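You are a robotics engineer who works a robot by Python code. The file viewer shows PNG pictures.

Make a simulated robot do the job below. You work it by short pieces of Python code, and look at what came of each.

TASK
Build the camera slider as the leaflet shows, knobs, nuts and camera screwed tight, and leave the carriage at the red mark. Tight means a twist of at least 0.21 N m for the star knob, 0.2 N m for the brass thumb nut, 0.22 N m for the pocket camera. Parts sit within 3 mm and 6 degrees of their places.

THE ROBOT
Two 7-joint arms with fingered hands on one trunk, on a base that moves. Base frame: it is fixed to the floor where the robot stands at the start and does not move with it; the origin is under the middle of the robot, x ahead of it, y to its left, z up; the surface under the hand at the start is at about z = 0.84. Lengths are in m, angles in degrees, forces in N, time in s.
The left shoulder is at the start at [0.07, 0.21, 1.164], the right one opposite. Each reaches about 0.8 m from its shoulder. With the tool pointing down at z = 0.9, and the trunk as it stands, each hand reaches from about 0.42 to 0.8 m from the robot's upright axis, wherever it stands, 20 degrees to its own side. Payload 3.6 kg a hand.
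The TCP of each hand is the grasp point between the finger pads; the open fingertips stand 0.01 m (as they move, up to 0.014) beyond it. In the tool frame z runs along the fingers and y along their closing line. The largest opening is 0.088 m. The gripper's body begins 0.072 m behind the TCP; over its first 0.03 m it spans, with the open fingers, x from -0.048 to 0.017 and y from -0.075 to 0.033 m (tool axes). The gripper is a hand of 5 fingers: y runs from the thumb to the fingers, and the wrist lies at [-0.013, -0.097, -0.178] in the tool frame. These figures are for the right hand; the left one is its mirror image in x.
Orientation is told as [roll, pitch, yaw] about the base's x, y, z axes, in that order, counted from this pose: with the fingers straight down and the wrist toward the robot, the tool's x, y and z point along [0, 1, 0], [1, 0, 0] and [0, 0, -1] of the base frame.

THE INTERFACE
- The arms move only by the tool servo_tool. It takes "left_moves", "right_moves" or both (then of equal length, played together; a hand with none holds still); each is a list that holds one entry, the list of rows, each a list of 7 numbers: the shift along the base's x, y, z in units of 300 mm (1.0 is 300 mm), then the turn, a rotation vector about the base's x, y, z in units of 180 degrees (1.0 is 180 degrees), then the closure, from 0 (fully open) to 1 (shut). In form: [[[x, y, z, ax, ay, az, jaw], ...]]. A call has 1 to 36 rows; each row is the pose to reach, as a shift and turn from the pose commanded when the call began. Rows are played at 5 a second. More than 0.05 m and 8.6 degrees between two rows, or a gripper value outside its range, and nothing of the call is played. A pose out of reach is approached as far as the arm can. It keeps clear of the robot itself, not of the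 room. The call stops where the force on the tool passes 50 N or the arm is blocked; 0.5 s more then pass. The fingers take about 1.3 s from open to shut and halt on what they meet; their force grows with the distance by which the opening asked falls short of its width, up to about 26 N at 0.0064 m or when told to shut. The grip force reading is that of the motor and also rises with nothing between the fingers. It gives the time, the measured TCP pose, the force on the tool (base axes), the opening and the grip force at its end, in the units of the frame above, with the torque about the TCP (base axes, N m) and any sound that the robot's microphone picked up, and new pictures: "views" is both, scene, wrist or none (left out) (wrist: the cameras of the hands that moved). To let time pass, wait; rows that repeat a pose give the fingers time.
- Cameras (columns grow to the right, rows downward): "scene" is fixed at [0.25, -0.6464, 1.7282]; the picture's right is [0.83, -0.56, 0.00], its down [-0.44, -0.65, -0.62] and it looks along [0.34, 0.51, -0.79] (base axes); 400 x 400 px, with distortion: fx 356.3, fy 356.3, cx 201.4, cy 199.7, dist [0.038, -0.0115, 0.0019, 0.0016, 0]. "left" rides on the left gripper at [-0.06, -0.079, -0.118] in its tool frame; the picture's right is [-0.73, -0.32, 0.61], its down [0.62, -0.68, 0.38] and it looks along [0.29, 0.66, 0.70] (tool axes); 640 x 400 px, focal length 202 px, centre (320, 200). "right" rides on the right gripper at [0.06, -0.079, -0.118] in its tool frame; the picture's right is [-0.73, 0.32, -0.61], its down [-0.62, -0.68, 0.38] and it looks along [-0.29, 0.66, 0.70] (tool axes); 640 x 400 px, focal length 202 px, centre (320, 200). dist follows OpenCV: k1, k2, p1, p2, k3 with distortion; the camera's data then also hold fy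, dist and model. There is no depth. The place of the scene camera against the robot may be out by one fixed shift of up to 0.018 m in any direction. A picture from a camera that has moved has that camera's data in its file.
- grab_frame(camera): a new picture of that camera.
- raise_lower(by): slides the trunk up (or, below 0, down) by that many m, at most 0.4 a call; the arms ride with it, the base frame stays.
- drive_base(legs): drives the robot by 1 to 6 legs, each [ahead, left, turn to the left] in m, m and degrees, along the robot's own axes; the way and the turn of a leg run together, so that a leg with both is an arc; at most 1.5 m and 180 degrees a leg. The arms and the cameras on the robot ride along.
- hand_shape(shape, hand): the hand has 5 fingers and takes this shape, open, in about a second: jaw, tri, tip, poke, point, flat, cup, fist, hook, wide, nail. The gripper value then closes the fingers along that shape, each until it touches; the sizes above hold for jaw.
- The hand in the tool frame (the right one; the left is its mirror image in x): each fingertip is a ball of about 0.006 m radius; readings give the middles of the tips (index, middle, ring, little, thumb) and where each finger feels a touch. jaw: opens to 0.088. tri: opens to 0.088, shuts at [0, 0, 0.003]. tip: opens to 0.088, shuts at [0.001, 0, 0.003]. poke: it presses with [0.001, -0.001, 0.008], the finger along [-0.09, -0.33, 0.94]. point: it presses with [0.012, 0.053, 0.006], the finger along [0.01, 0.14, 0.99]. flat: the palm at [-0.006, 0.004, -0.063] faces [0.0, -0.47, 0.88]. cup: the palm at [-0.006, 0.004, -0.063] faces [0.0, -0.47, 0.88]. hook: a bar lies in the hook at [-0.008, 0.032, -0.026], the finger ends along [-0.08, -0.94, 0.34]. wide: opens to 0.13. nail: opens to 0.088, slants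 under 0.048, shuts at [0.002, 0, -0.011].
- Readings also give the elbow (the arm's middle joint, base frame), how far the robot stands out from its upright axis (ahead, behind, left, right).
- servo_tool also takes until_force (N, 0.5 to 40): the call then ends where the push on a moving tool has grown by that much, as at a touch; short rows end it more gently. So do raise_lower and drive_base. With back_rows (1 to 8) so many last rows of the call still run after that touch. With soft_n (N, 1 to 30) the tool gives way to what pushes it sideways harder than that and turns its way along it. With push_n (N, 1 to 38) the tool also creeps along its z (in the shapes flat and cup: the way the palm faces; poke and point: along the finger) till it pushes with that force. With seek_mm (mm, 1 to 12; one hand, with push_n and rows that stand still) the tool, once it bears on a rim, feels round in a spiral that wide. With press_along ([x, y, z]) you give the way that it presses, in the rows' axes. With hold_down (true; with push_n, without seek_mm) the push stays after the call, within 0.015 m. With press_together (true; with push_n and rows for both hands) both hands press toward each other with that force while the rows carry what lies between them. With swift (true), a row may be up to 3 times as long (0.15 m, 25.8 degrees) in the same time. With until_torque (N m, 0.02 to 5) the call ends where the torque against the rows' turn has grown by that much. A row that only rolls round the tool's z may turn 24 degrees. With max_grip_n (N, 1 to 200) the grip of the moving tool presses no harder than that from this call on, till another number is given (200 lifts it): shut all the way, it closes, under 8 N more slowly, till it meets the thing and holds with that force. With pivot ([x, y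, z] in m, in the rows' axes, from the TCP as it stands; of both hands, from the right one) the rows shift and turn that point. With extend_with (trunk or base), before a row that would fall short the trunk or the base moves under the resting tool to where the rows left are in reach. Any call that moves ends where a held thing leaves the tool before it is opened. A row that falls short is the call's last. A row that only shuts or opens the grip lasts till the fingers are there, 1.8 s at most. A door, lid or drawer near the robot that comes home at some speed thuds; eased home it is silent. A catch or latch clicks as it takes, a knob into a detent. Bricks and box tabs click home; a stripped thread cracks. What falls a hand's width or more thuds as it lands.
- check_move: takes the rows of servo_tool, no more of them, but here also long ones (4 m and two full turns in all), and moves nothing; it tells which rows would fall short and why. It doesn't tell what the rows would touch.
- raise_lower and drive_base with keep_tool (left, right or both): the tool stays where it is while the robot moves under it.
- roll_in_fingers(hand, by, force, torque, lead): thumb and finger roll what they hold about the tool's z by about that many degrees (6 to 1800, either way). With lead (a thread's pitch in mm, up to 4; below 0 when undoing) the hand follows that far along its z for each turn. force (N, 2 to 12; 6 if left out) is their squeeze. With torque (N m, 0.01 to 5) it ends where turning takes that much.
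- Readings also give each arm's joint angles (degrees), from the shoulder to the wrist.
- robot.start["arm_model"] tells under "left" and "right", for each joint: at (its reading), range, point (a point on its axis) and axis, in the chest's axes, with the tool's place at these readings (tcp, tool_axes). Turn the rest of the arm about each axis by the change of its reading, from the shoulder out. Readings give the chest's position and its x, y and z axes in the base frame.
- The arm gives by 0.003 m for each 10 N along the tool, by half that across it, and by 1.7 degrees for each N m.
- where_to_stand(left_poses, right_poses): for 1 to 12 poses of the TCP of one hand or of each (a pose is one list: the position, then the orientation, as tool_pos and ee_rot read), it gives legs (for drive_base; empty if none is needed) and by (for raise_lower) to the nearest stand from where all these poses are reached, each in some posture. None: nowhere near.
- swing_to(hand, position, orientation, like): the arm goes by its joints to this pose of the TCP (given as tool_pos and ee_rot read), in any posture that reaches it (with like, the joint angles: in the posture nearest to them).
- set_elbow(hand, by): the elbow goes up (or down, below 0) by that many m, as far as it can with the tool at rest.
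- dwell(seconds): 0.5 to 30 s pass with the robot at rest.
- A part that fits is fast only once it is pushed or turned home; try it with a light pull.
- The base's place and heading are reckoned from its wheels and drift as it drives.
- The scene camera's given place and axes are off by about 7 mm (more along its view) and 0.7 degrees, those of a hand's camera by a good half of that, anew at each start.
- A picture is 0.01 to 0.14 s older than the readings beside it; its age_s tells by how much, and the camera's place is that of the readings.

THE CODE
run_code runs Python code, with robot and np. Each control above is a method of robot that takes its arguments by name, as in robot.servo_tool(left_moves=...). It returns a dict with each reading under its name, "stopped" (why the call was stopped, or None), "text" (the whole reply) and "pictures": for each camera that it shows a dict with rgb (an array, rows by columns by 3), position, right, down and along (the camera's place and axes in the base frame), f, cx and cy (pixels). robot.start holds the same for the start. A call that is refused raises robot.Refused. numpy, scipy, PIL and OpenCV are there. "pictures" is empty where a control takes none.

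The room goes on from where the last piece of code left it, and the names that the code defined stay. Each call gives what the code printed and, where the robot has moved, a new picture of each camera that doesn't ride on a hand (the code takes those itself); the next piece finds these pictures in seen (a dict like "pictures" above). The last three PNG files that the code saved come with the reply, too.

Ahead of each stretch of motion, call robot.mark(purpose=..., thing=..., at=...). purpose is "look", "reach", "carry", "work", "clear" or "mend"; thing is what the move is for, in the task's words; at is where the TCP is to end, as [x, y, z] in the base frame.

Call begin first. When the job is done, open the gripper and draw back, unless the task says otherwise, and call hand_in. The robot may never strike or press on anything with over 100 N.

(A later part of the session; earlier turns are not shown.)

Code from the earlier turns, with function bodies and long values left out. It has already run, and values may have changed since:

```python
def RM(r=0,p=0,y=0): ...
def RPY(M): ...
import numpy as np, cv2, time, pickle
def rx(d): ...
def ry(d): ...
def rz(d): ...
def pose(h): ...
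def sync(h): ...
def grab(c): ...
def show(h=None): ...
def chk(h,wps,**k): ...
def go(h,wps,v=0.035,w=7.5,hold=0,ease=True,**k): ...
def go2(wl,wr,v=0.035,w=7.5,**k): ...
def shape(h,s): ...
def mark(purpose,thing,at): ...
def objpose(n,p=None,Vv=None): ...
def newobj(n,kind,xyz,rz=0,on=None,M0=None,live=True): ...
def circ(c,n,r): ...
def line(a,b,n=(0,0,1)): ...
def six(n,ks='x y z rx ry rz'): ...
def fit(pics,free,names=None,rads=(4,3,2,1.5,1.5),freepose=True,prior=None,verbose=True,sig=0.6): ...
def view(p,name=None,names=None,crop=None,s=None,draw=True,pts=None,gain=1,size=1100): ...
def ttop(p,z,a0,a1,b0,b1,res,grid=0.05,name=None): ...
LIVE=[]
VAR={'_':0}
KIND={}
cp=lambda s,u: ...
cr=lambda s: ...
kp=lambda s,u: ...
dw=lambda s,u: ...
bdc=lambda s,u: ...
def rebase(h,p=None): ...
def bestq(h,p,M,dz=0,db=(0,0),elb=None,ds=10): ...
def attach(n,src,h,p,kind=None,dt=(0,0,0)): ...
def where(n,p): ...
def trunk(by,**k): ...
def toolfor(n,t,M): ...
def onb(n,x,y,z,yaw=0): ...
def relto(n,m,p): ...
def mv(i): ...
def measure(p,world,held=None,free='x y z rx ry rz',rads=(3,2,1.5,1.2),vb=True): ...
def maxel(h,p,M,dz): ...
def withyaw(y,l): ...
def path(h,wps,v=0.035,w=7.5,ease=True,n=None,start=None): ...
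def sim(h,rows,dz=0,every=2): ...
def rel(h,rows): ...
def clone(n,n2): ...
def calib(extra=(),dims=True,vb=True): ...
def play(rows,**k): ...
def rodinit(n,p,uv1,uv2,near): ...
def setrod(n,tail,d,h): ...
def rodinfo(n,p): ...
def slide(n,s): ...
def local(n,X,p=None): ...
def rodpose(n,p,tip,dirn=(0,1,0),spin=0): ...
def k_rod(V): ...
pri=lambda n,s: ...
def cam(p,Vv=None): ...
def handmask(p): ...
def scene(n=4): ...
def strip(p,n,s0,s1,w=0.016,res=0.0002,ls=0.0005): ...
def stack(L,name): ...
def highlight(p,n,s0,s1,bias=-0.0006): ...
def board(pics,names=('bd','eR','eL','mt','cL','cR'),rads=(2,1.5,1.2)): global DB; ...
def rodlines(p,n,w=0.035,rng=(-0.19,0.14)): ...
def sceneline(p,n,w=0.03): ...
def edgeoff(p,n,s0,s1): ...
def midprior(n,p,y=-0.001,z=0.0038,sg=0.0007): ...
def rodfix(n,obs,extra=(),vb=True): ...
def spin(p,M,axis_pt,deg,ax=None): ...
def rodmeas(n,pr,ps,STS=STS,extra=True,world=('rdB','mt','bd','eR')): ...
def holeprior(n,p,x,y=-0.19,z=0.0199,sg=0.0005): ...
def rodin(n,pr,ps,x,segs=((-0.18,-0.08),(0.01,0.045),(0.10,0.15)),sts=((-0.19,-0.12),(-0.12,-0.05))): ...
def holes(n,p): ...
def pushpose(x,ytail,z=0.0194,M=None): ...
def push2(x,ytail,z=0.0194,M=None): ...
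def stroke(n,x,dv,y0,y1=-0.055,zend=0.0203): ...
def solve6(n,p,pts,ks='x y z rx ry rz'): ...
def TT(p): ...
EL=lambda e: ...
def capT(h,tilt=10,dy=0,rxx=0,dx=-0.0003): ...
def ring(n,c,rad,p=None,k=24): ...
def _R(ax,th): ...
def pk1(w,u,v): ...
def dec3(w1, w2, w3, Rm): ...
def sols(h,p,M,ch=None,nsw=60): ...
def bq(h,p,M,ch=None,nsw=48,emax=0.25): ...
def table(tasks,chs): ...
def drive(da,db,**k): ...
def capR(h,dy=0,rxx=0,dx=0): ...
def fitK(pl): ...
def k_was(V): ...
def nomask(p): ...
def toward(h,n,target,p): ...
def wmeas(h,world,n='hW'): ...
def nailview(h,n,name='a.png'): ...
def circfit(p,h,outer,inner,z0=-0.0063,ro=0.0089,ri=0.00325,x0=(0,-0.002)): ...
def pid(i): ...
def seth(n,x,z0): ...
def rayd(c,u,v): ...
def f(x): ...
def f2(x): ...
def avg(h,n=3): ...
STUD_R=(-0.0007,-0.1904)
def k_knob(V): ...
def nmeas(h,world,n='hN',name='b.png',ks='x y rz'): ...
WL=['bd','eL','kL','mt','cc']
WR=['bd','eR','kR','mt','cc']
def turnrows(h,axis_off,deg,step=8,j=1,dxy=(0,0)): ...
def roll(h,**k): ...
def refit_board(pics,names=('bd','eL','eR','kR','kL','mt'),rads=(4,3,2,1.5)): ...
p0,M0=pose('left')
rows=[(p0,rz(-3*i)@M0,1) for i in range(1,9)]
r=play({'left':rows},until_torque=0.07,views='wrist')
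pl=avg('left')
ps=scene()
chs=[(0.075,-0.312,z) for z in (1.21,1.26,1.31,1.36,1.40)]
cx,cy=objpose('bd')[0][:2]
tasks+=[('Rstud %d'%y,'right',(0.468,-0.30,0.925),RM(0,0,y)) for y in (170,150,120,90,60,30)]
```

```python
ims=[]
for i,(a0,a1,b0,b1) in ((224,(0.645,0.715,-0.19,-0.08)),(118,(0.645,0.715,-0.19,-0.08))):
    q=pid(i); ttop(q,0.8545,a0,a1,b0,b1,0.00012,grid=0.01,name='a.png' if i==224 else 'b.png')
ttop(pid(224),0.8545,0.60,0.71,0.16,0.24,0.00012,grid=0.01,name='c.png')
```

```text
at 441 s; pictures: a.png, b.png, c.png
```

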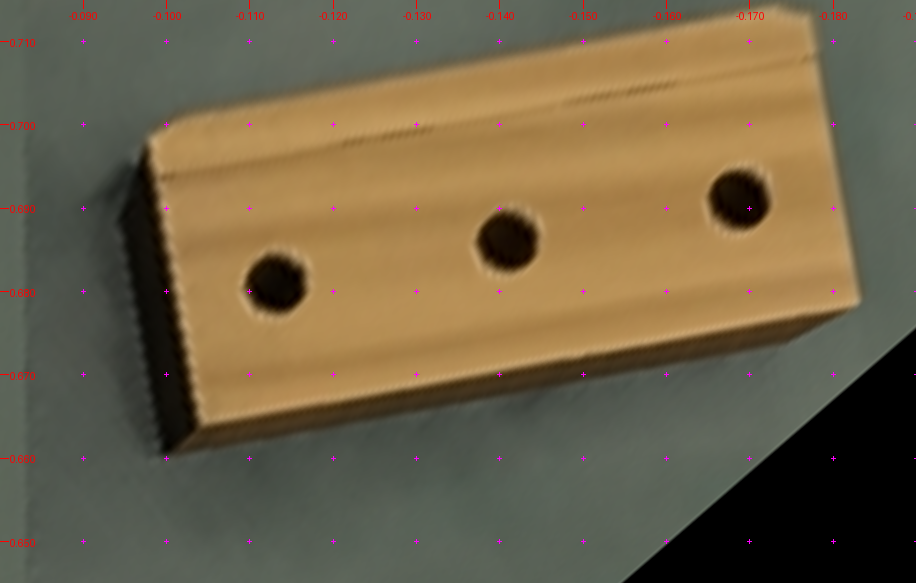

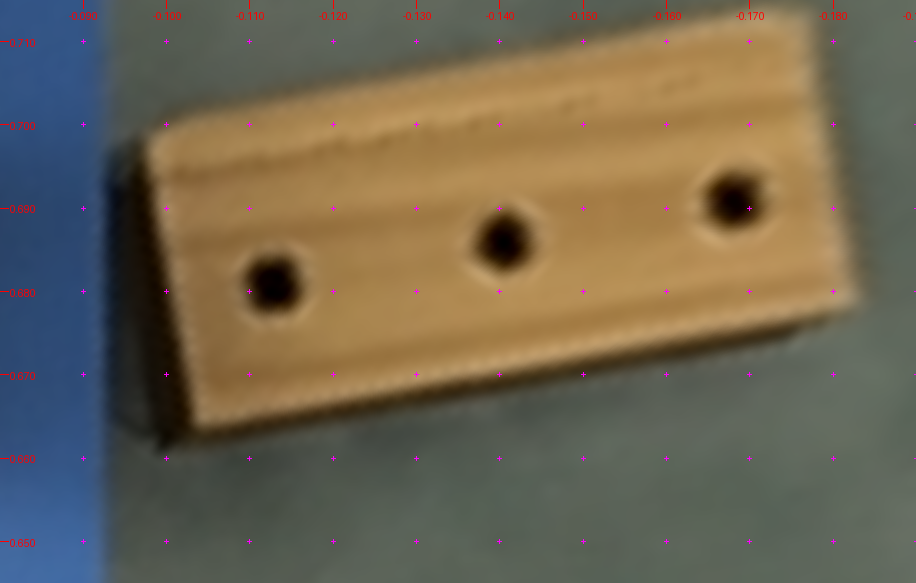

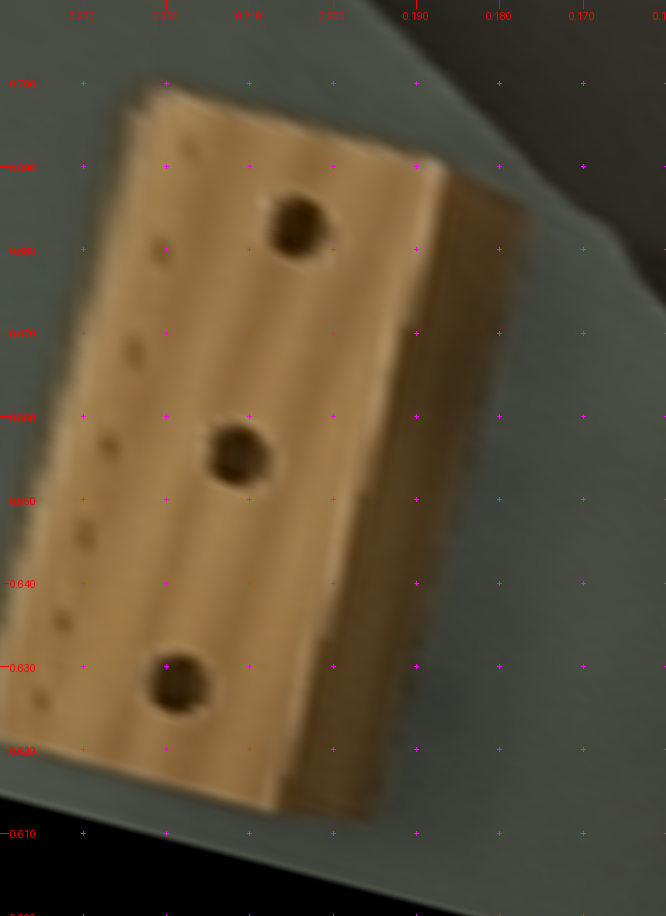

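```python
view(pid(145),'a.png',crop=(0,45,85,135),draw=False,gain=1.4,s=11)
view(pid(224),'b.png',crop=(460,105,530,155),draw=False,gain=2.2,s=14)
view(pid(267),'c.png',crop=(285,125,325,160),draw=False,gain=1.6,s=24)
```

```text
at 441 s; pictures: a.png, b.png, c.png
```

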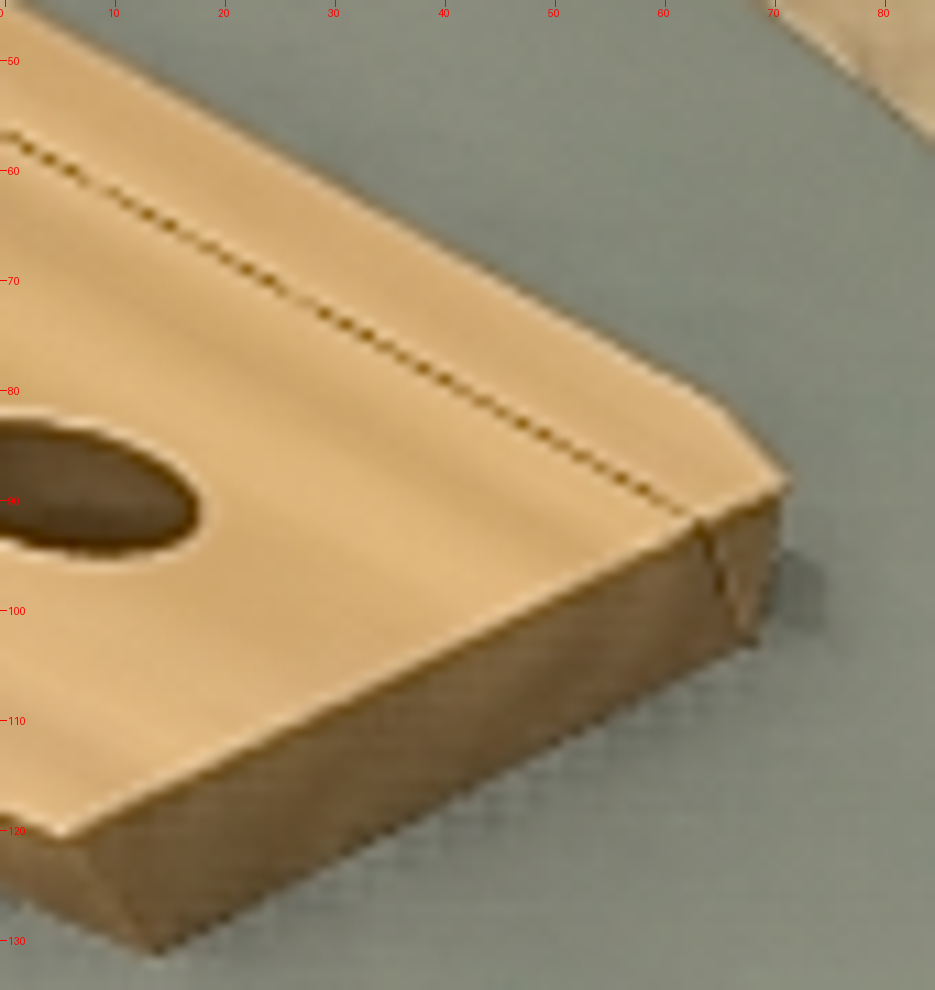

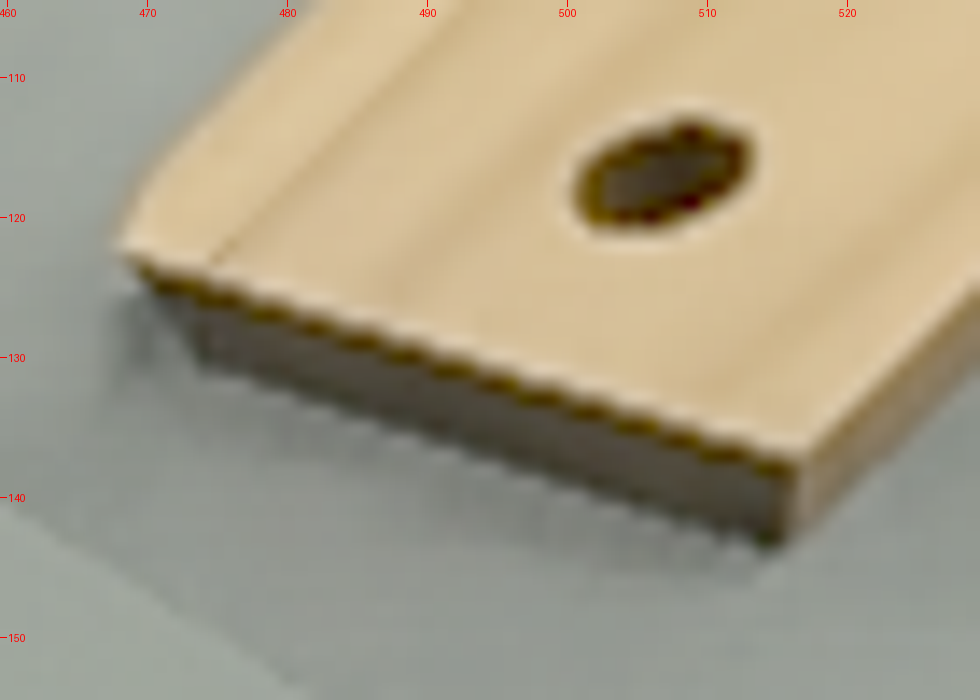

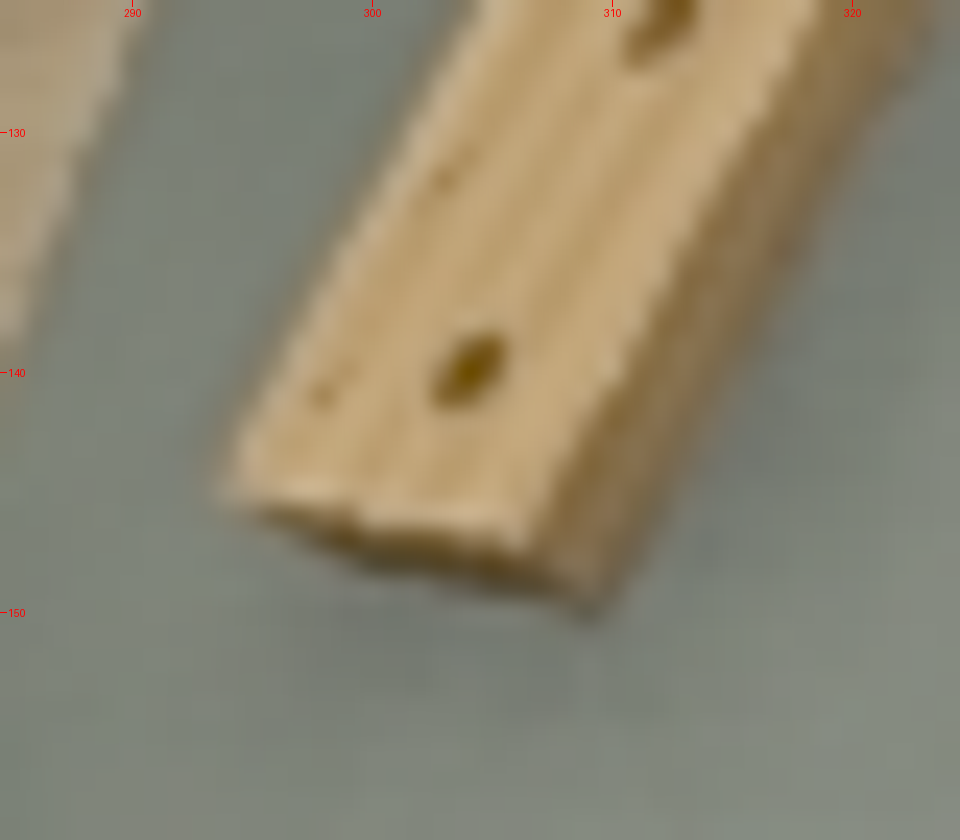

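```python
chs=[(a,b,z) for a,b in ((0.075,-0.312),(0.075,-0.38),(0.075,-0.44),(0.13,-0.38),(0.02,-0.38)) for z in (1.26,1.31,1.36,1.40)]
print(' '*18,' '.join(str(int(c[2]*100)) for c in chs))
tasks=[('s2 pick l%d'%l,'left',(0.686,-0.141,0.855),RM(-l,0,100)) for l in (0,8,14,20,26)]
tasks+=[('s2 put l%d'%l,'left',(cx+0.04,cy,0.905),RM(-l,0,-90)) for l in (0,14,20,26)]
tasks+=[('s1 far l%d'%l,'left',(cx+0.04,cy,0.905),RM(-l,0,90)) for l in (0,14,26)]
tasks+=[('s1 pick l%d'%l,'left',(0.655,0.211,0.855),RM(l,0,-15)) for l in (0,10,-10)]
tasks+=[('s1 put l%d'%l,'left',(cx-0.04,cy,0.905),RM(l,0,-90)) for l in (0,10)]
table(tasks,chs)
```

```text
126 131 136 140 126 131 136 140 126 131 136 140 126 131 136 140 126 131 136 140
s2 pick l0       l   -   -   -   -   0   -   -   -  12   -   -   -   2   4   8   -   -   -   -   -
s2 pick l8       l   0   -   -   -   4   -   -   -   7  12   -   -   6   8  10   -   -   -   -   -
s2 pick l14      l   3   -   -   -   7   9   -   -  10  13   -   -   5   7  11  15   -   -   -   -
s2 pick l20      l   5   8   -   -   9  11   -   -   9  13  18   -   4   6  10  15   -   -   -   -
s2 pick l26      l   6   8   -   -   8  11  17   -   8  12  18   -   3   5   8  13  12   -   -   -
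s2 put l0        l  37  40  41  41  29  33  39  38  27  29  31  33  34  38  40  41  28  30  32  32
s2 put l14       l  28  29  29  31  19  25  25  25  15  17  19  18  25  29  29  29  16  18  17  13
s2 put l20       l  21  24  25  23  17  17  20  17  12  12  12   9  20  22  26  25  10  11   7   -
s2 put l26       l  18  18  19  16  13  13  13   9   6   6   4   -  17  19  19  20   3   2   -   -
s1 far l0        l   1   3   4   5   1   2   4   6   -   1   3   6   -   -   1   2   2   4   6   8
s1 far l14       l   1   2   3   4   -   -   0   2   0   2   4   6   -   -   -   0   3   4   6   8
s1 far l26       l   -   -   -   0   -   -   3  10   -   5   8  15   -   -   7   8   -   1   6  12
s1 pick l0       l  25   -   -   -   -   -   -   -   -   -   -   -   -   -   -   -   -   -   -   -
s1 pick l10      l  44  27   -   -   -   -   -   -   -   -   -   -  41  20   -   -   -   -   -   -
s1 pick l-10     l   -   -   -   -   -   -   -   -   -   -   -   -   -   -   -   -   -   -   -   -
s1 put l0        l  24  31  39  46  29  36  44  44  28  32  39  40  20  26  35  42  32  35  36  41
s1 put l10       l  18  25  33  41  24  30  39  46  31  38  45  46  15  22  30  38  34  41  48  49
at 441 s; pictures: none, as the robot has not moved
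```

```python
def k_strip(V):
    h=V.get('gs.h',0.0095); L=V.get('gs.L',0.040); y0=V.get('gs.y0',-0.015); y1=V.get('gs.y1',0.021); rr=V.get('gs.r',0.0038)
    pr_=[circ((x,0,0),(0,0,1),rr) for x in (-0.028,0,0.028)]
    up=(0,0,1)
    pr_+=[line((-L,y0,0),(L,y0,0),up),line((L,y0,0),(L,y1-0.002,0),up),line((-L,y0,0),(-L,y1-0.002,0),up),line((-L+0.004,y1,0),(L-0.004,y1,0),up)]
    pr_+=[line((-L,y0,-h),(L,y0,-h),(0,-1,0)),line((L,y0,-h),(L,0.015,-h),(1,0,0)),line((-L,y0,-h),(-L,0.015,-h),(-1,0,0))]
    return pr_
KIND['strip']=k_strip
VAR.update({'gs.h':0.0095,'gs.L':0.04,'gs.y0':-0.015,'gs.y1':0.021,'gs.r':0.0038})
newobj('g1','strip',(0.655,0.2105,0.8558),-15); newobj('g2','strip',(0.6855,-0.1405,0.8558),-80)
pp=[pid(224),pid(118),pid(145),pid(267)]
for p in pp: p['objs']=['g1','g2','mt']
fit(pp,six('g1','x y z rz')+six('g2','x y z rz')+['gs.h','gs.L','gs.y0','gs.y1','gs.r'],names=['g1','g2','mt'],rads=(3,2,1.5,1.2))
view(pid(224),'a.png',crop=(440,20,640,160),gain=1.4)
```

```text
224/g1:176,0.17 224/g2:302,0.07 224/mt:138,0.10 118/g2:127,0.09 118/mt:137,0.05 145/g2:121,0.11 145/mt:54,0.06 267/g1:114,0.15 267/mt:143,0.09
  g1 x 654.88(0.32) y 209.88(0.73) z 855.86(0.47) rz -14.92(0.32)
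  g2 x 685.09(0.23) y -139.39(0.44) z 856.20(0.42) rz -79.55(0.10)
  gs h 8.93(0.11) L 39.92(0.09) y0 -15.00(0.09) y1 21.52(0.11) r 3.49(0.05)
at 441 s; pictures: a.png
```

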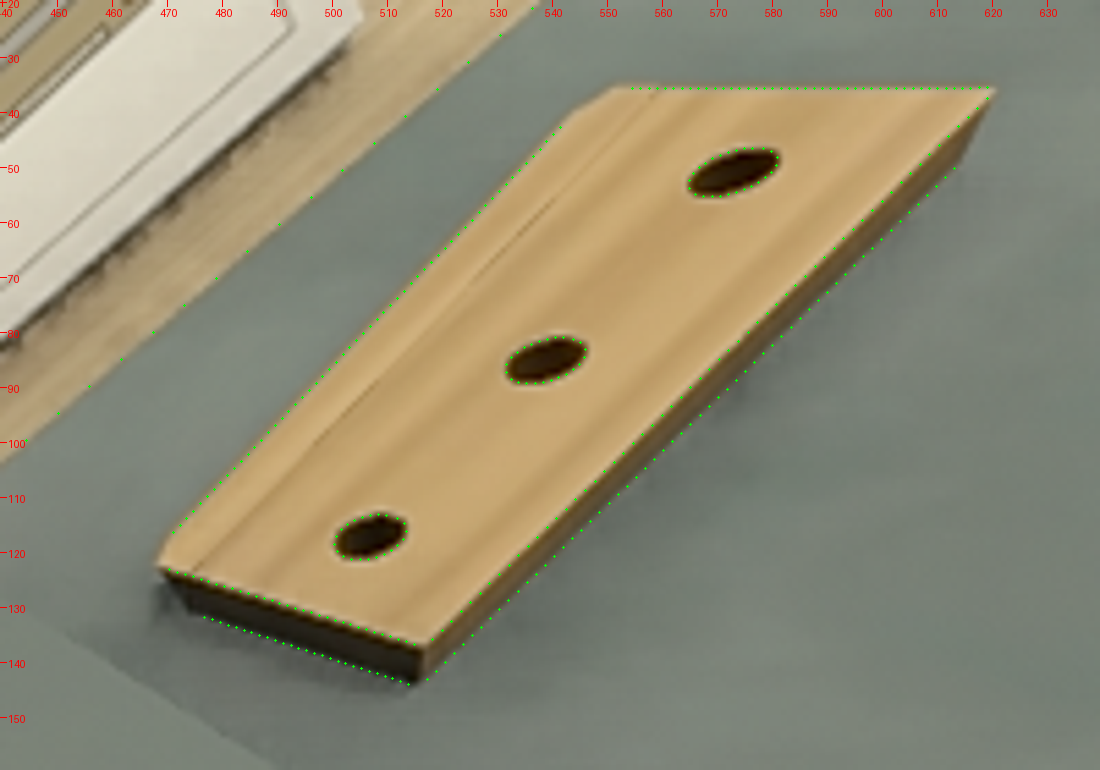

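```python
mark('reach','star knob',objpose('n2')[0])
r=shape('right','tip')
pr=avg('right'); measure(pr,['mt'],free='x z rx rz'); fit([pr],six('n2','x y rz'),names=['n2'],rads=(3,2,1.5,1.2),freepose=False)
view(pr,'b.png',crop=(250,210,330,290),gain=1.6)
rebase('right',pr); rebase('left',pl)
n2=objpose('n2')[0]; MN2=RM(0,0,17); tN=n2+[0,0,-0.0025]
g1=objpose('g1'); MG=RM(10,0,VAR['g1.rz'])
p0,M0=pose('left')
mark('clear','star knob',p0)
r=play({'left':[(p0,M0,0.62),(p0,M0,0.5)]},quiet=True)
tG=g1[0]+g1[1]@np.array([0,0.002,0])
wl=[(p0+[0,0,0.03],M0,0.4),((0.56,0.14,0.94),RM(5,0,-50),0.2),(tG+[0,-0.006,0.04],MG,0.0)]
wr=[(tN+[0,0,0.025],MN2,0.45),(tN+[0,0,0.0015],MN2,0.52)]
print(chk('left',wl))
mark('reach','star knob',tN)
r=go2(wl,wr,views='wrist')
pr=avg('right'); measure(pr,['mt'],free='x z rx rz'); fit([pr],six('n2','x y rz'),names=['n2'],rads=(2,1.5,1.2),freepose=False)
nailview('right','n2','c.png');
```

```text
296/mt:143,0.06
  r95 x 0.32(0.15) y 0.36(0.40) z 0.47(0.21) rx 0.04(0.07) ry -0.01(0.10) rz 0.04(0.06)
296/n2:55,0.18
  n2 x 707.24(0.13) y -568.52(0.14) rz -13.95(0.83)
rebase right [0.9 0.2 2.8] [ 0.1  -0.04  0.3 ]
rebase left [ 0.3 -2.  -0.5] [-0.02  0.1  -0.22]
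every row is in reach
left fingertips at the last pose, as now bent (base frame): [[0.644, 0.288, 0.891], [0.646, 0.303, 0.893], [0.613, 0.312, 0.946], [0.613, 0.32, 0.953], [0.588, 0.303, 0.893]]
left t 447.3 rd [0.6562 0.2042 0.895 ] [ 10.2   0.1 -15.6] cmd [0.6554 0.2058 0.8959] [ 10.    0.  -14.9] F [ 0.2  0.3 -0.3] T [-0.02 -0.01  0.01] w 0.088 ff 0.0 q [72, 55, -115, 48, 140, -19, -55] elb [0.32 0.13 1.24]
right t 447.3 rd [ 0.708  -0.5684  0.8631] [ 0.1  0.  17. ] cmd [ 0.7072 -0.5685  0.8635] [ 0.  0. 17.] F [-0.4  0.7  0.1] T [ 0.01 -0.05  0.04] w 0.0424 ff 0.0 q [75, 35, -120, 59, 82, -14, 23] elb [ 0.4  -0.68  1.23]
301/mt:116,0.06
  r96 x 0.51(0.10) y 0.44(0.40) z 0.60(0.16) rx 0.03(0.07) ry -0.00(0.10) rz 0.04(0.07)
301/n2:44,0.32
  n2 x 707.27(0.16) y -568.23(0.16) rz -13.68(1.19)
tool [ 0.7071 -0.5689  0.8628] obj in tool [ 0.6  0.3 -1.7] tips [[0.3, 28.1, 3.5], [0.0, -28.3, 2.8]] touch []
at 447 s; pictures: scene, b.png, c.png
```

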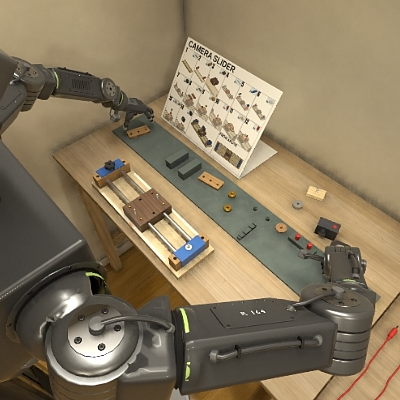

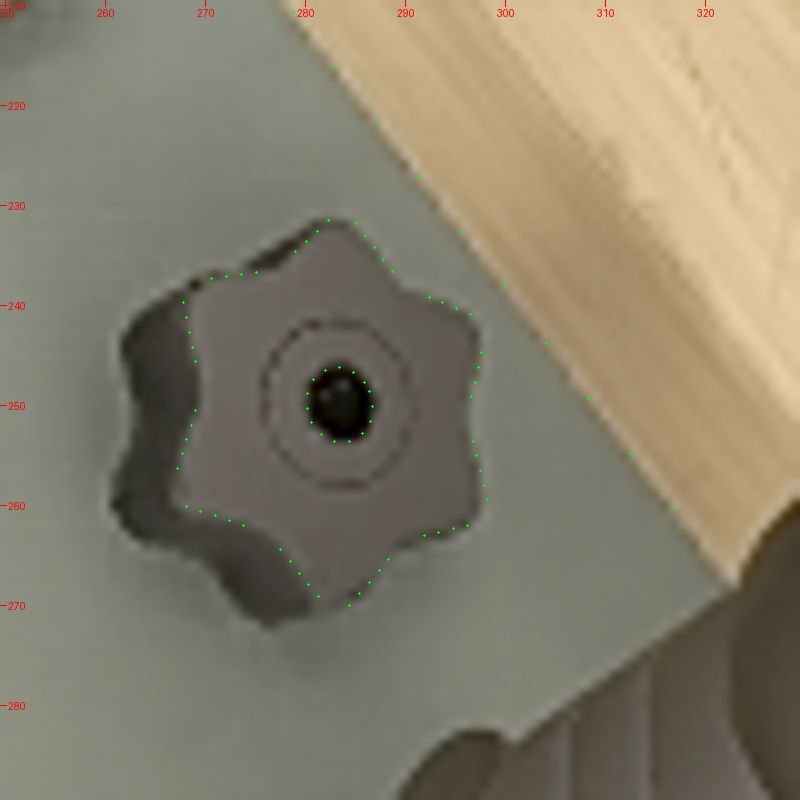

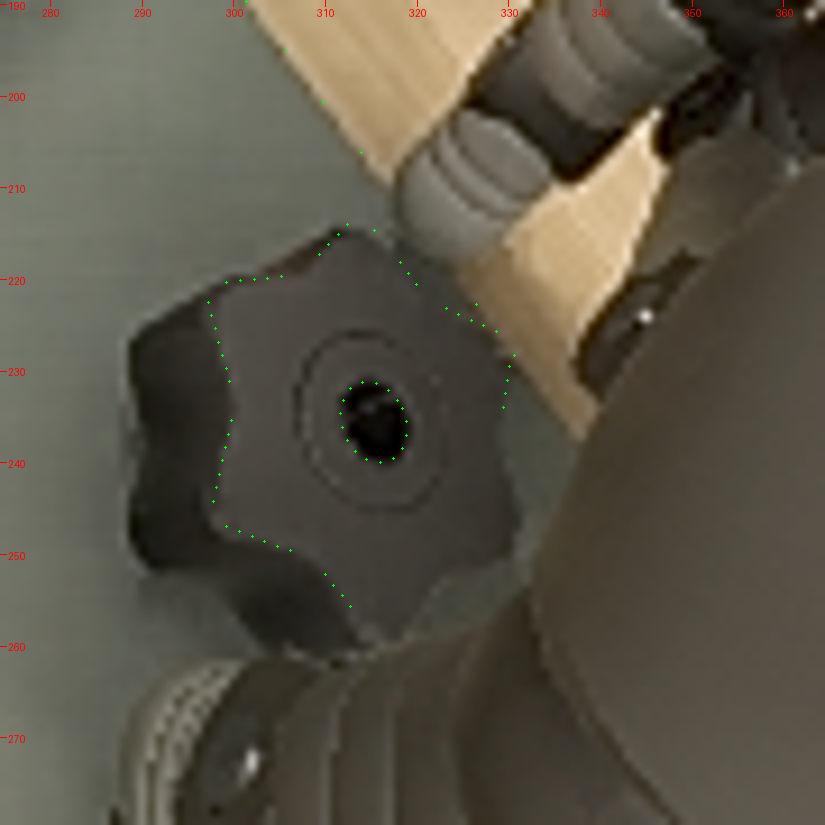

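```python
p0,M0=pose('right')
tg=p0+M0@np.array([0.0008,0.0005,0.0008])
r=play({'right':[(tg,M0,0.56),(tg,M0,0.62),(tg,M0,1.0)]},max_grip_n=4,views='wrist')
pr=avg('right'); measure(pr,['mt'],free='x z rx rz'); fit([pr],six('n2','x y rz'),names=['n2'],rads=(2,1.5,1.2),freepose=False)
nailview('right','n2','a.png')
attach('hN','n2','right',pr); rebase('right',pr)
offN=np.array([VAR['hN.x'],VAR['hN.y'],VAR['hN.z']])
MR=RM(0,0,135)
tS=onb('bd',*STUD_R,0.0575+0.018+0.005)[0]-MR@offN
p0,M0=pose('right')
wr=[(p0+[-0.002,0,0.03],M0,1),((0.63,-0.47,0.945),RM(0,0,55),1),((0.52,-0.34,0.958),RM(0,0,110),1),(tS+[0.006,-0.004,0.008],MR,1),(tS,MR,1)]
print(chk('right',wr)); print(bq('right',tS,MR))
```

```text
right t 449.0 rd [ 0.707  -0.5671  0.8644] [ 0.  0. 17.] cmd [ 0.7075 -0.5676  0.8627] [ 0.  0. 17.] F [-0.2 -0.7  0.1] T [ 0.03 -0.    0.03] w 0.0274 ff 2.9 q [75, 35, -120, 59, 82, -14, 24] elb [ 0.4  -0.67  1.22]
  > left_mean force: [-0.31, 0.25, 0.25] | right_mean force: [0.02, -0.21, 0.2] | right_touch: [[-0.0006, 0.0153, 0.0032], -, -, -, [-0.0002, -0.0153, 0.0028]]
305/mt:113,0.10
  r97 x 0.39(0.11) y 1.29(0.43) z 0.27(0.18) rx 0.06(0.07) ry -0.01(0.10) rz 0.03(0.08)
305/n2:31,0.21
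  n2 x 708.05(0.17) y -568.14(0.17) rz -14.33(1.19)
tool [ 0.7072 -0.5671  0.8635] obj in tool [-1.2  0.6 -1. ] tips [[0.4, 18.9, 2.4], [0.2, -19.8, 2.7]] touch [[-0.6, 15.3, 3.2], [-0.2, -15.3, 2.8]]
rebase right [-0.3  0.5  0.8] [ 0.14  0.04 -0.18]
every row is in reach
right fingertips at the last pose, as now bent (base frame): [[0.48, -0.223, 0.938], [0.502, -0.23, 0.985], [0.512, -0.22, 0.991], [0.518, -0.213, 0.996], [0.512, -0.246, 0.938]]
(29, [84, 20, -117, 91, 126, -49, -86], [0.44, -0.6, 1.26])
at 449 s; pictures: scene, a.png
```

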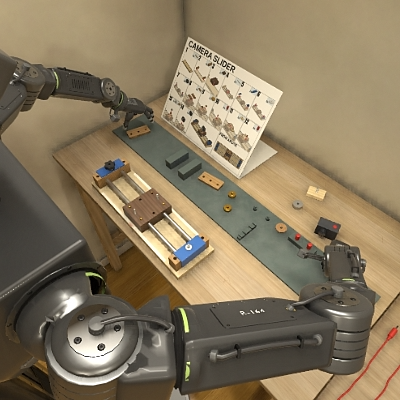

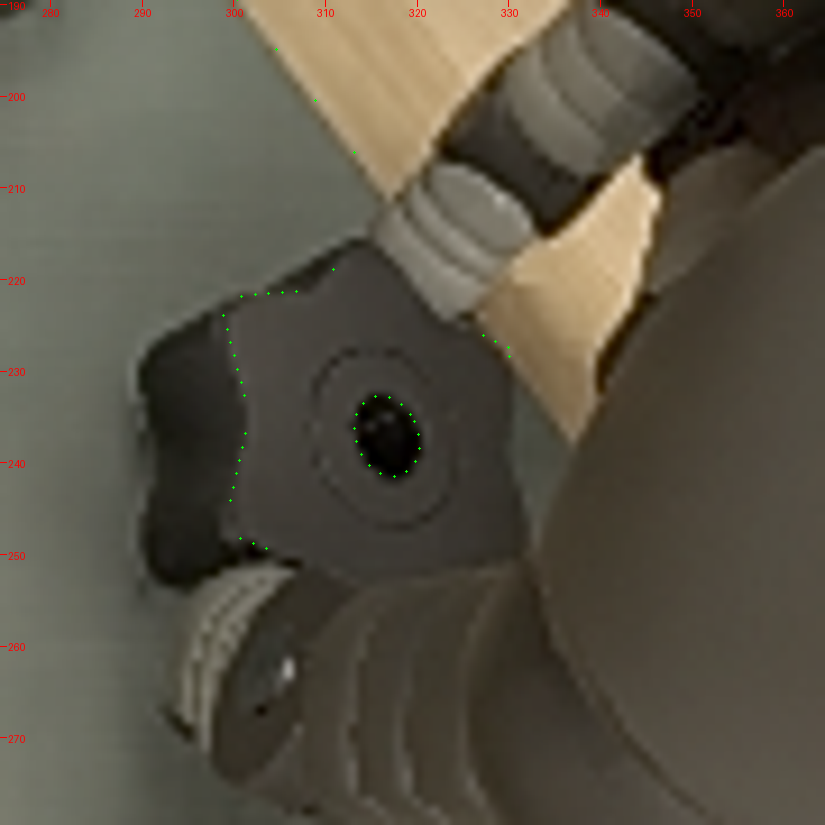

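```python
VAR['hN.z']=-0.002; pr['objs']=list(LIVE)
fit([pr],six('hN','x y rz'),names=['hN'],rads=(2,1.5,1.2),freepose=False)
mark('carry','star knob',tS)
r=go('right',wr,views='wrist')
pr=avg('right'); 
fit([pr],six('bd','x y rz'),names=['bd','eR','kR','cc','mt'],rads=(3,2,1.5))
pr=nmeas('right',WR); view(pr,'a.png')
```

```text
305/hN:33,0.17
  hN x -0.82(0.16) y -0.17(0.17) rz -0.40(1.23)
right t 454.5 rd [ 0.4568 -0.3035  0.942 ] [ -0.2  -0.3 135.6] cmd [ 0.4556 -0.3028  0.9409] [  0.   0. 135.] F [-0.3 -0.1  0.1] T [ 0.03 -0.01 -0.03] w 0.024 ff 3.8 q [74, 23, -104, 91, 114, -58, -81] elb [ 0.43 -0.61  1.22]
  > right_touch: [[-0.0006, 0.0152, 0.0028], -, -, -, [-0.0008, -0.0146, 0.003]]
309/bd:106,0.87 309/eR:121,0.22 309/kR:172,0.22 309/mt:53,0.12
  bd x 459.64(0.41) y -110.29(0.81) rz -1.01(0.11)
312/hN:26,0.27
  hN x -1.16(0.23) y -0.32(0.28) rz -0.08(1.77)
hN in bd [   3.63 -192.63   81.57] [ -0.16  -0.32 105.1 ]
tool [ 0.4588 -0.3035  0.941 ] obj in tool [-1.2 -0.3 -2. ] tips [[0.4, 18.9, 2.4], [1.0, -19.2, 3.0]] touch [[-0.6, 15.2, 2.8], [-0.8, -14.6, 3.0]]
at 455 s; pictures: scene, b.png, a.png
```

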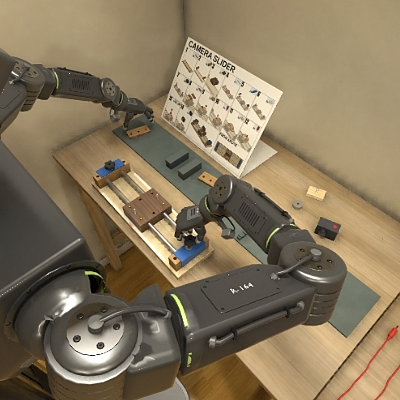

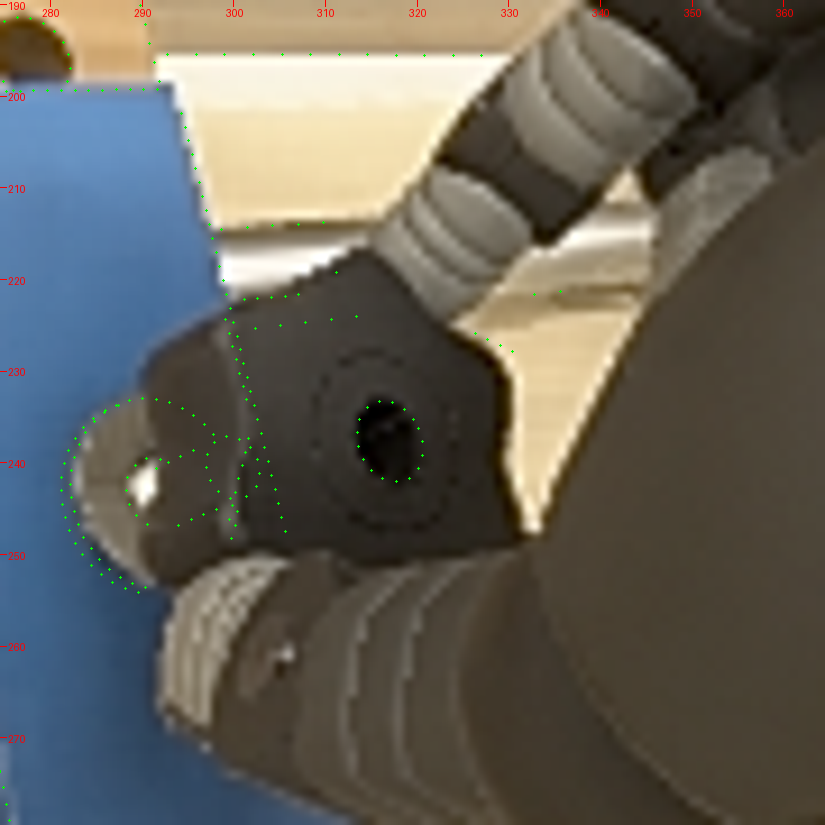

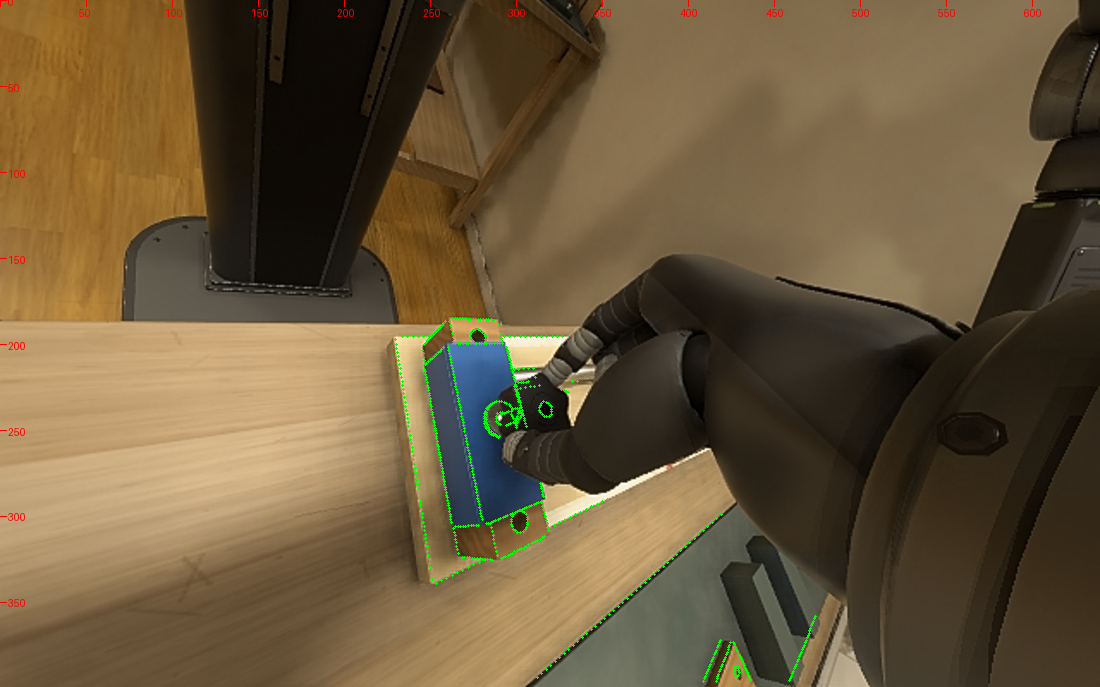

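```python
STUD_R=(-0.0003,-0.1903)
d=toward('right','hN',onb('bd',*STUD_R,0.0775)[0],pr); print(d)
p0,M0=pose('right')
r=go('right',[(p0+d*[1,1,0.5],M0,1),(p0+d,M0,1)],v=0.003,until_force=2.5,views='wrist')
pr=nmeas('right',WR)
```

```text
[-0.00389091  0.00239518 -0.00407112]
right t 455.7 rd [ 0.4517 -0.2997  0.9361] [ -0.2  -0.3 135.6] cmd [ 0.4518 -0.3004  0.9369] [  0.   0. 135.] F [ 0.3  0.1 -0.6] T [ 0.01  0.03 -0.02] w 0.024 ff 3.9 q [74, 23, -105, 91, 113, -57, -80] elb [ 0.42 -0.61  1.23]
  > right_touch: [[-0.0013, 0.016, 0.0035], -, -, -, [-0.0005, -0.0154, 0.0028]]
316/hN:32,0.20
  hN x -1.18(0.19) y -0.41(0.20) rz 1.06(1.30)
hN in bd [  -1.4  -189.78   76.27] [ -0.21  -0.43 106.2 ]
tool [ 0.4538 -0.3006  0.9357] obj in tool [-1.2 -0.4 -2. ] tips [[0.4, 18.9, 2.4], [-0.3, -19.9, 3.2]] touch [[-1.3, 16.0, 3.5], [-0.5, -15.4, 2.8]]
at 456 s; pictures: scene, b.png
```

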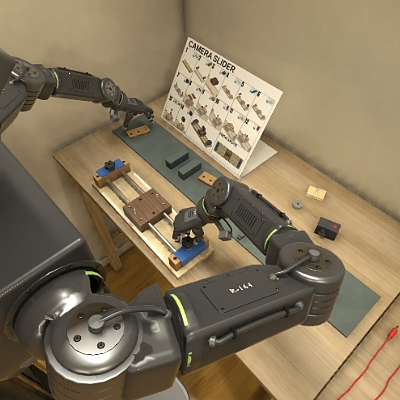

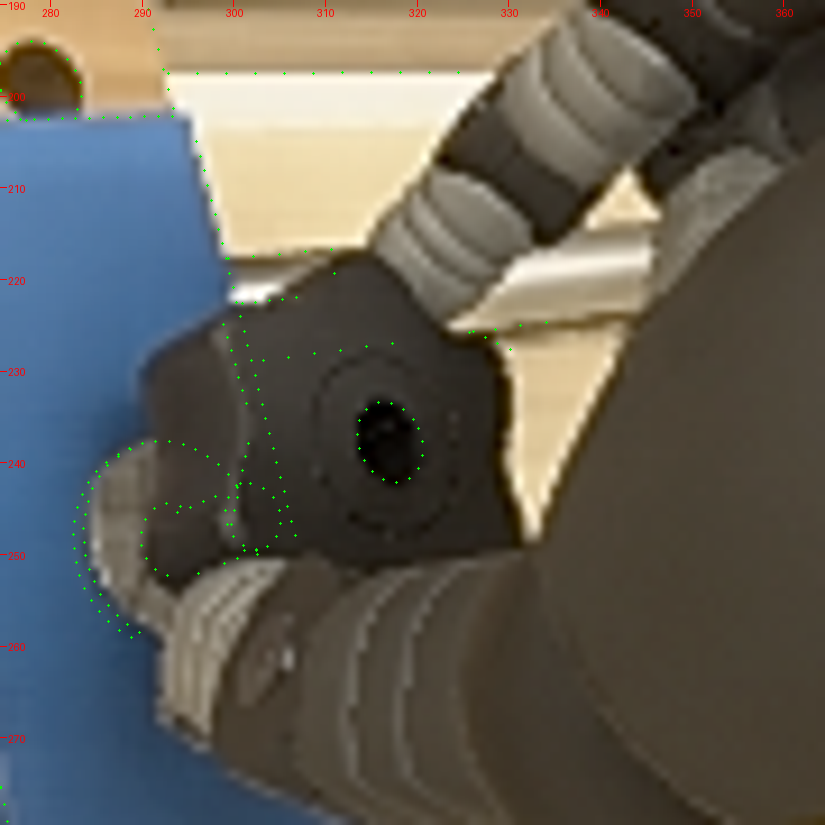

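```python
import inspect
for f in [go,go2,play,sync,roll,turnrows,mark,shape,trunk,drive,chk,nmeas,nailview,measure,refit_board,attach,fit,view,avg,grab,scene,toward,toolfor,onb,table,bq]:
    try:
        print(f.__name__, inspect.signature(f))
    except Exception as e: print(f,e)
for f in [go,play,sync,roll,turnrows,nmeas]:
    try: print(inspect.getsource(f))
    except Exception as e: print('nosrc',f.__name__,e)
print(pose('right')[0],RPY(pose('right')[1]),pose('left')[0],RPY(pose('left')[1]))
print(LIVE,WL,WR)
```

```text
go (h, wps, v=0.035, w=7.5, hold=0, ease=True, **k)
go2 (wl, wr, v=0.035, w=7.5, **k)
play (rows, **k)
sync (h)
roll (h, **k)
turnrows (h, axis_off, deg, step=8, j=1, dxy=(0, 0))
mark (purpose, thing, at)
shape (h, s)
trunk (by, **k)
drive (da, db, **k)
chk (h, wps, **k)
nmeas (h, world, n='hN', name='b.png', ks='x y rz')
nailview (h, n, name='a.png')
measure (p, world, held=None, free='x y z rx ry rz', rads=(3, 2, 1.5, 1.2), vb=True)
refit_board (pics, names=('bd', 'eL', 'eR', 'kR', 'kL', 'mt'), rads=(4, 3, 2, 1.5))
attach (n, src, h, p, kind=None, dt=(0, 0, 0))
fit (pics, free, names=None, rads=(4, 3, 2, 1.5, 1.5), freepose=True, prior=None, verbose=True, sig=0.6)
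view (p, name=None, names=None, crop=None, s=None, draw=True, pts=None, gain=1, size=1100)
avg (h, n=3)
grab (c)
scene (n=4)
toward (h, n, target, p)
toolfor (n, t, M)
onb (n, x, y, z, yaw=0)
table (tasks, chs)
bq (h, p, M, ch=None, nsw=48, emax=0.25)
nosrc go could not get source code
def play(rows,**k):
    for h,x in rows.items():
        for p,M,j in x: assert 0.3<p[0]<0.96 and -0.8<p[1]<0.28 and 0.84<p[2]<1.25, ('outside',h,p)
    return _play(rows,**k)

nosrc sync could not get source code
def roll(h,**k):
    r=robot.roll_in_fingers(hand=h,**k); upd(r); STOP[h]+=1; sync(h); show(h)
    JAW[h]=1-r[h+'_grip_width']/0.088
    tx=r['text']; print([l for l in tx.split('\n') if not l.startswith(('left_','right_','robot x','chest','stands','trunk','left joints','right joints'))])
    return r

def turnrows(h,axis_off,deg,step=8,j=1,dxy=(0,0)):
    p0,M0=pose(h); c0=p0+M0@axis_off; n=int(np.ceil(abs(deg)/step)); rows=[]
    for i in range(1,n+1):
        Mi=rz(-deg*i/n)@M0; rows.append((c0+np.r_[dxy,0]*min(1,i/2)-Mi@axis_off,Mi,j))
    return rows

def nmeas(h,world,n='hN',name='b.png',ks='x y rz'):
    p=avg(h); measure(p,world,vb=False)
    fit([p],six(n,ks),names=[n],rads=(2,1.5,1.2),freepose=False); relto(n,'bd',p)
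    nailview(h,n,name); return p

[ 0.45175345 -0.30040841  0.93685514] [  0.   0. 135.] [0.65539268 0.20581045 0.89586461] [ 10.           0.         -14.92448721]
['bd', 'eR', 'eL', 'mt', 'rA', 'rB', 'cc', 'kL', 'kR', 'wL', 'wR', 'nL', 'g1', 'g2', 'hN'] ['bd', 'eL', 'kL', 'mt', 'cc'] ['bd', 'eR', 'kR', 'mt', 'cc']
at 456 s; pictures: none, as the robot has not moved
```

```python
p=nmeas('right',WR)
print(STUD_R, objpose('bd',p) if True else '')
show('right')
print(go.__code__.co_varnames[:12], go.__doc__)
```

```text
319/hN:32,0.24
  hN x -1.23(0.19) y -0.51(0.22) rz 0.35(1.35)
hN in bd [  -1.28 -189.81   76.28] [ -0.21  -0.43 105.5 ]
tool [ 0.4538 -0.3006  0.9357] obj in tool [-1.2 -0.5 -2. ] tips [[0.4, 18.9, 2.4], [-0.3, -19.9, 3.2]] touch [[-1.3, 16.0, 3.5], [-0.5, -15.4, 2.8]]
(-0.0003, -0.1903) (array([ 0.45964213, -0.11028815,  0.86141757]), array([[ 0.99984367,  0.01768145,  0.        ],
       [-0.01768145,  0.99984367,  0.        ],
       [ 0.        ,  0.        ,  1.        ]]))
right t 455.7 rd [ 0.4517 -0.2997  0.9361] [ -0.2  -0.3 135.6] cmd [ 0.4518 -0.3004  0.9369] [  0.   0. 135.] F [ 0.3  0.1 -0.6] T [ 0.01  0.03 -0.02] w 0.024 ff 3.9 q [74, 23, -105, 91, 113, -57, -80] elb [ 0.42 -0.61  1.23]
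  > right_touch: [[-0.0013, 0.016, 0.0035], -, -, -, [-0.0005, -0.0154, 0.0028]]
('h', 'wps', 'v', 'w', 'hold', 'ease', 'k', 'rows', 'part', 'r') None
at 456 s; pictures: b.png
```

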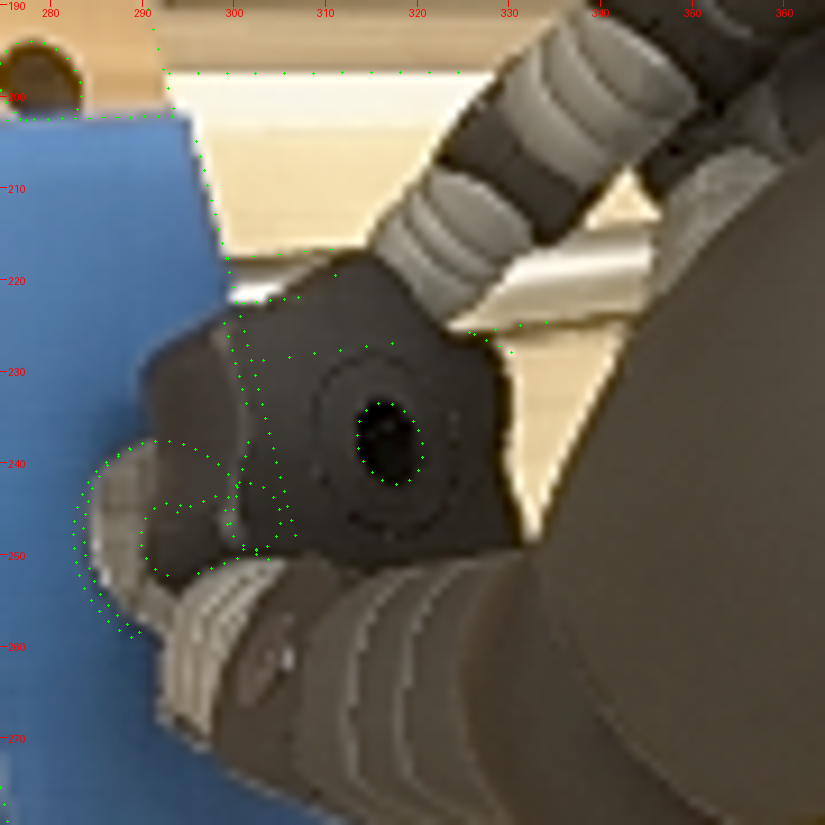

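```python
p0,M0=pose('right')
d=np.array([0.0010,-0.0005,0])
mark('carry','star knob',p0+d+[0,0,-0.010])
rows=[(p0+d*min(1,i/2),M0,1) for i in range(1,19)]
r=play({'right':rows},push_n=2.5); sync('right'); show('right'); print(r['stopped'])
p=nmeas('right',WR)
```

```text
right t 459.4 rd [ 0.4526 -0.3008  0.9265] [ -0.2  -0.3 135.6] cmd [ 0.4526 -0.3008  0.9265] [ -0.2  -0.3 135.6] F [-2.6 -0.9  2.6] T [0.   0.01 0.01] w 0.0267 ff 4.1 q [72, 22, -105, 89, 113, -57, -82] elb [ 0.43 -0.61  1.22]
  > left_mean force: [0.13, -0.04, 0.11] | right_mean force: [-0.65, -0.79, 0.59] | right_touch: [[-0.0012, 0.0155, 0.0031], -, -, -, [-0.0006, -0.015, 0.0018]]
right t 459.4 rd [ 0.4526 -0.3008  0.9265] [ -0.2  -0.3 135.6] cmd [ 0.4526 -0.3008  0.9265] [ -0.2  -0.3 135.6] F [-2.6 -0.9  2.6] T [0.   0.01 0.01] w 0.0267 ff 4.1 q [72, 22, -105, 89, 113, -57, -82] elb [ 0.43 -0.61  1.22]
  > left_mean force: [0.13, -0.04, 0.11] | right_mean force: [-0.65, -0.79, 0.59] | right_touch: [[-0.0012, 0.0155, 0.0031], -, -, -, [-0.0006, -0.015, 0.0018]]
None
322/hN:29,0.22
  hN x -1.12(0.20) y 0.17(0.22) rz -0.60(1.46)
hN in bd [  -0.42 -190.27   66.42] [ -0.04  -0.33 104.64]
tool [ 0.4552 -0.3014  0.9258] obj in tool [-1.1  0.2 -2. ] tips [[0.4, 18.9, 2.4], [0.2, -19.3, 2.1]] touch [[-1.2, 15.5, 3.1], [-0.6, -15.0, 1.8]]
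at 459 s; pictures: scene, b.png
```

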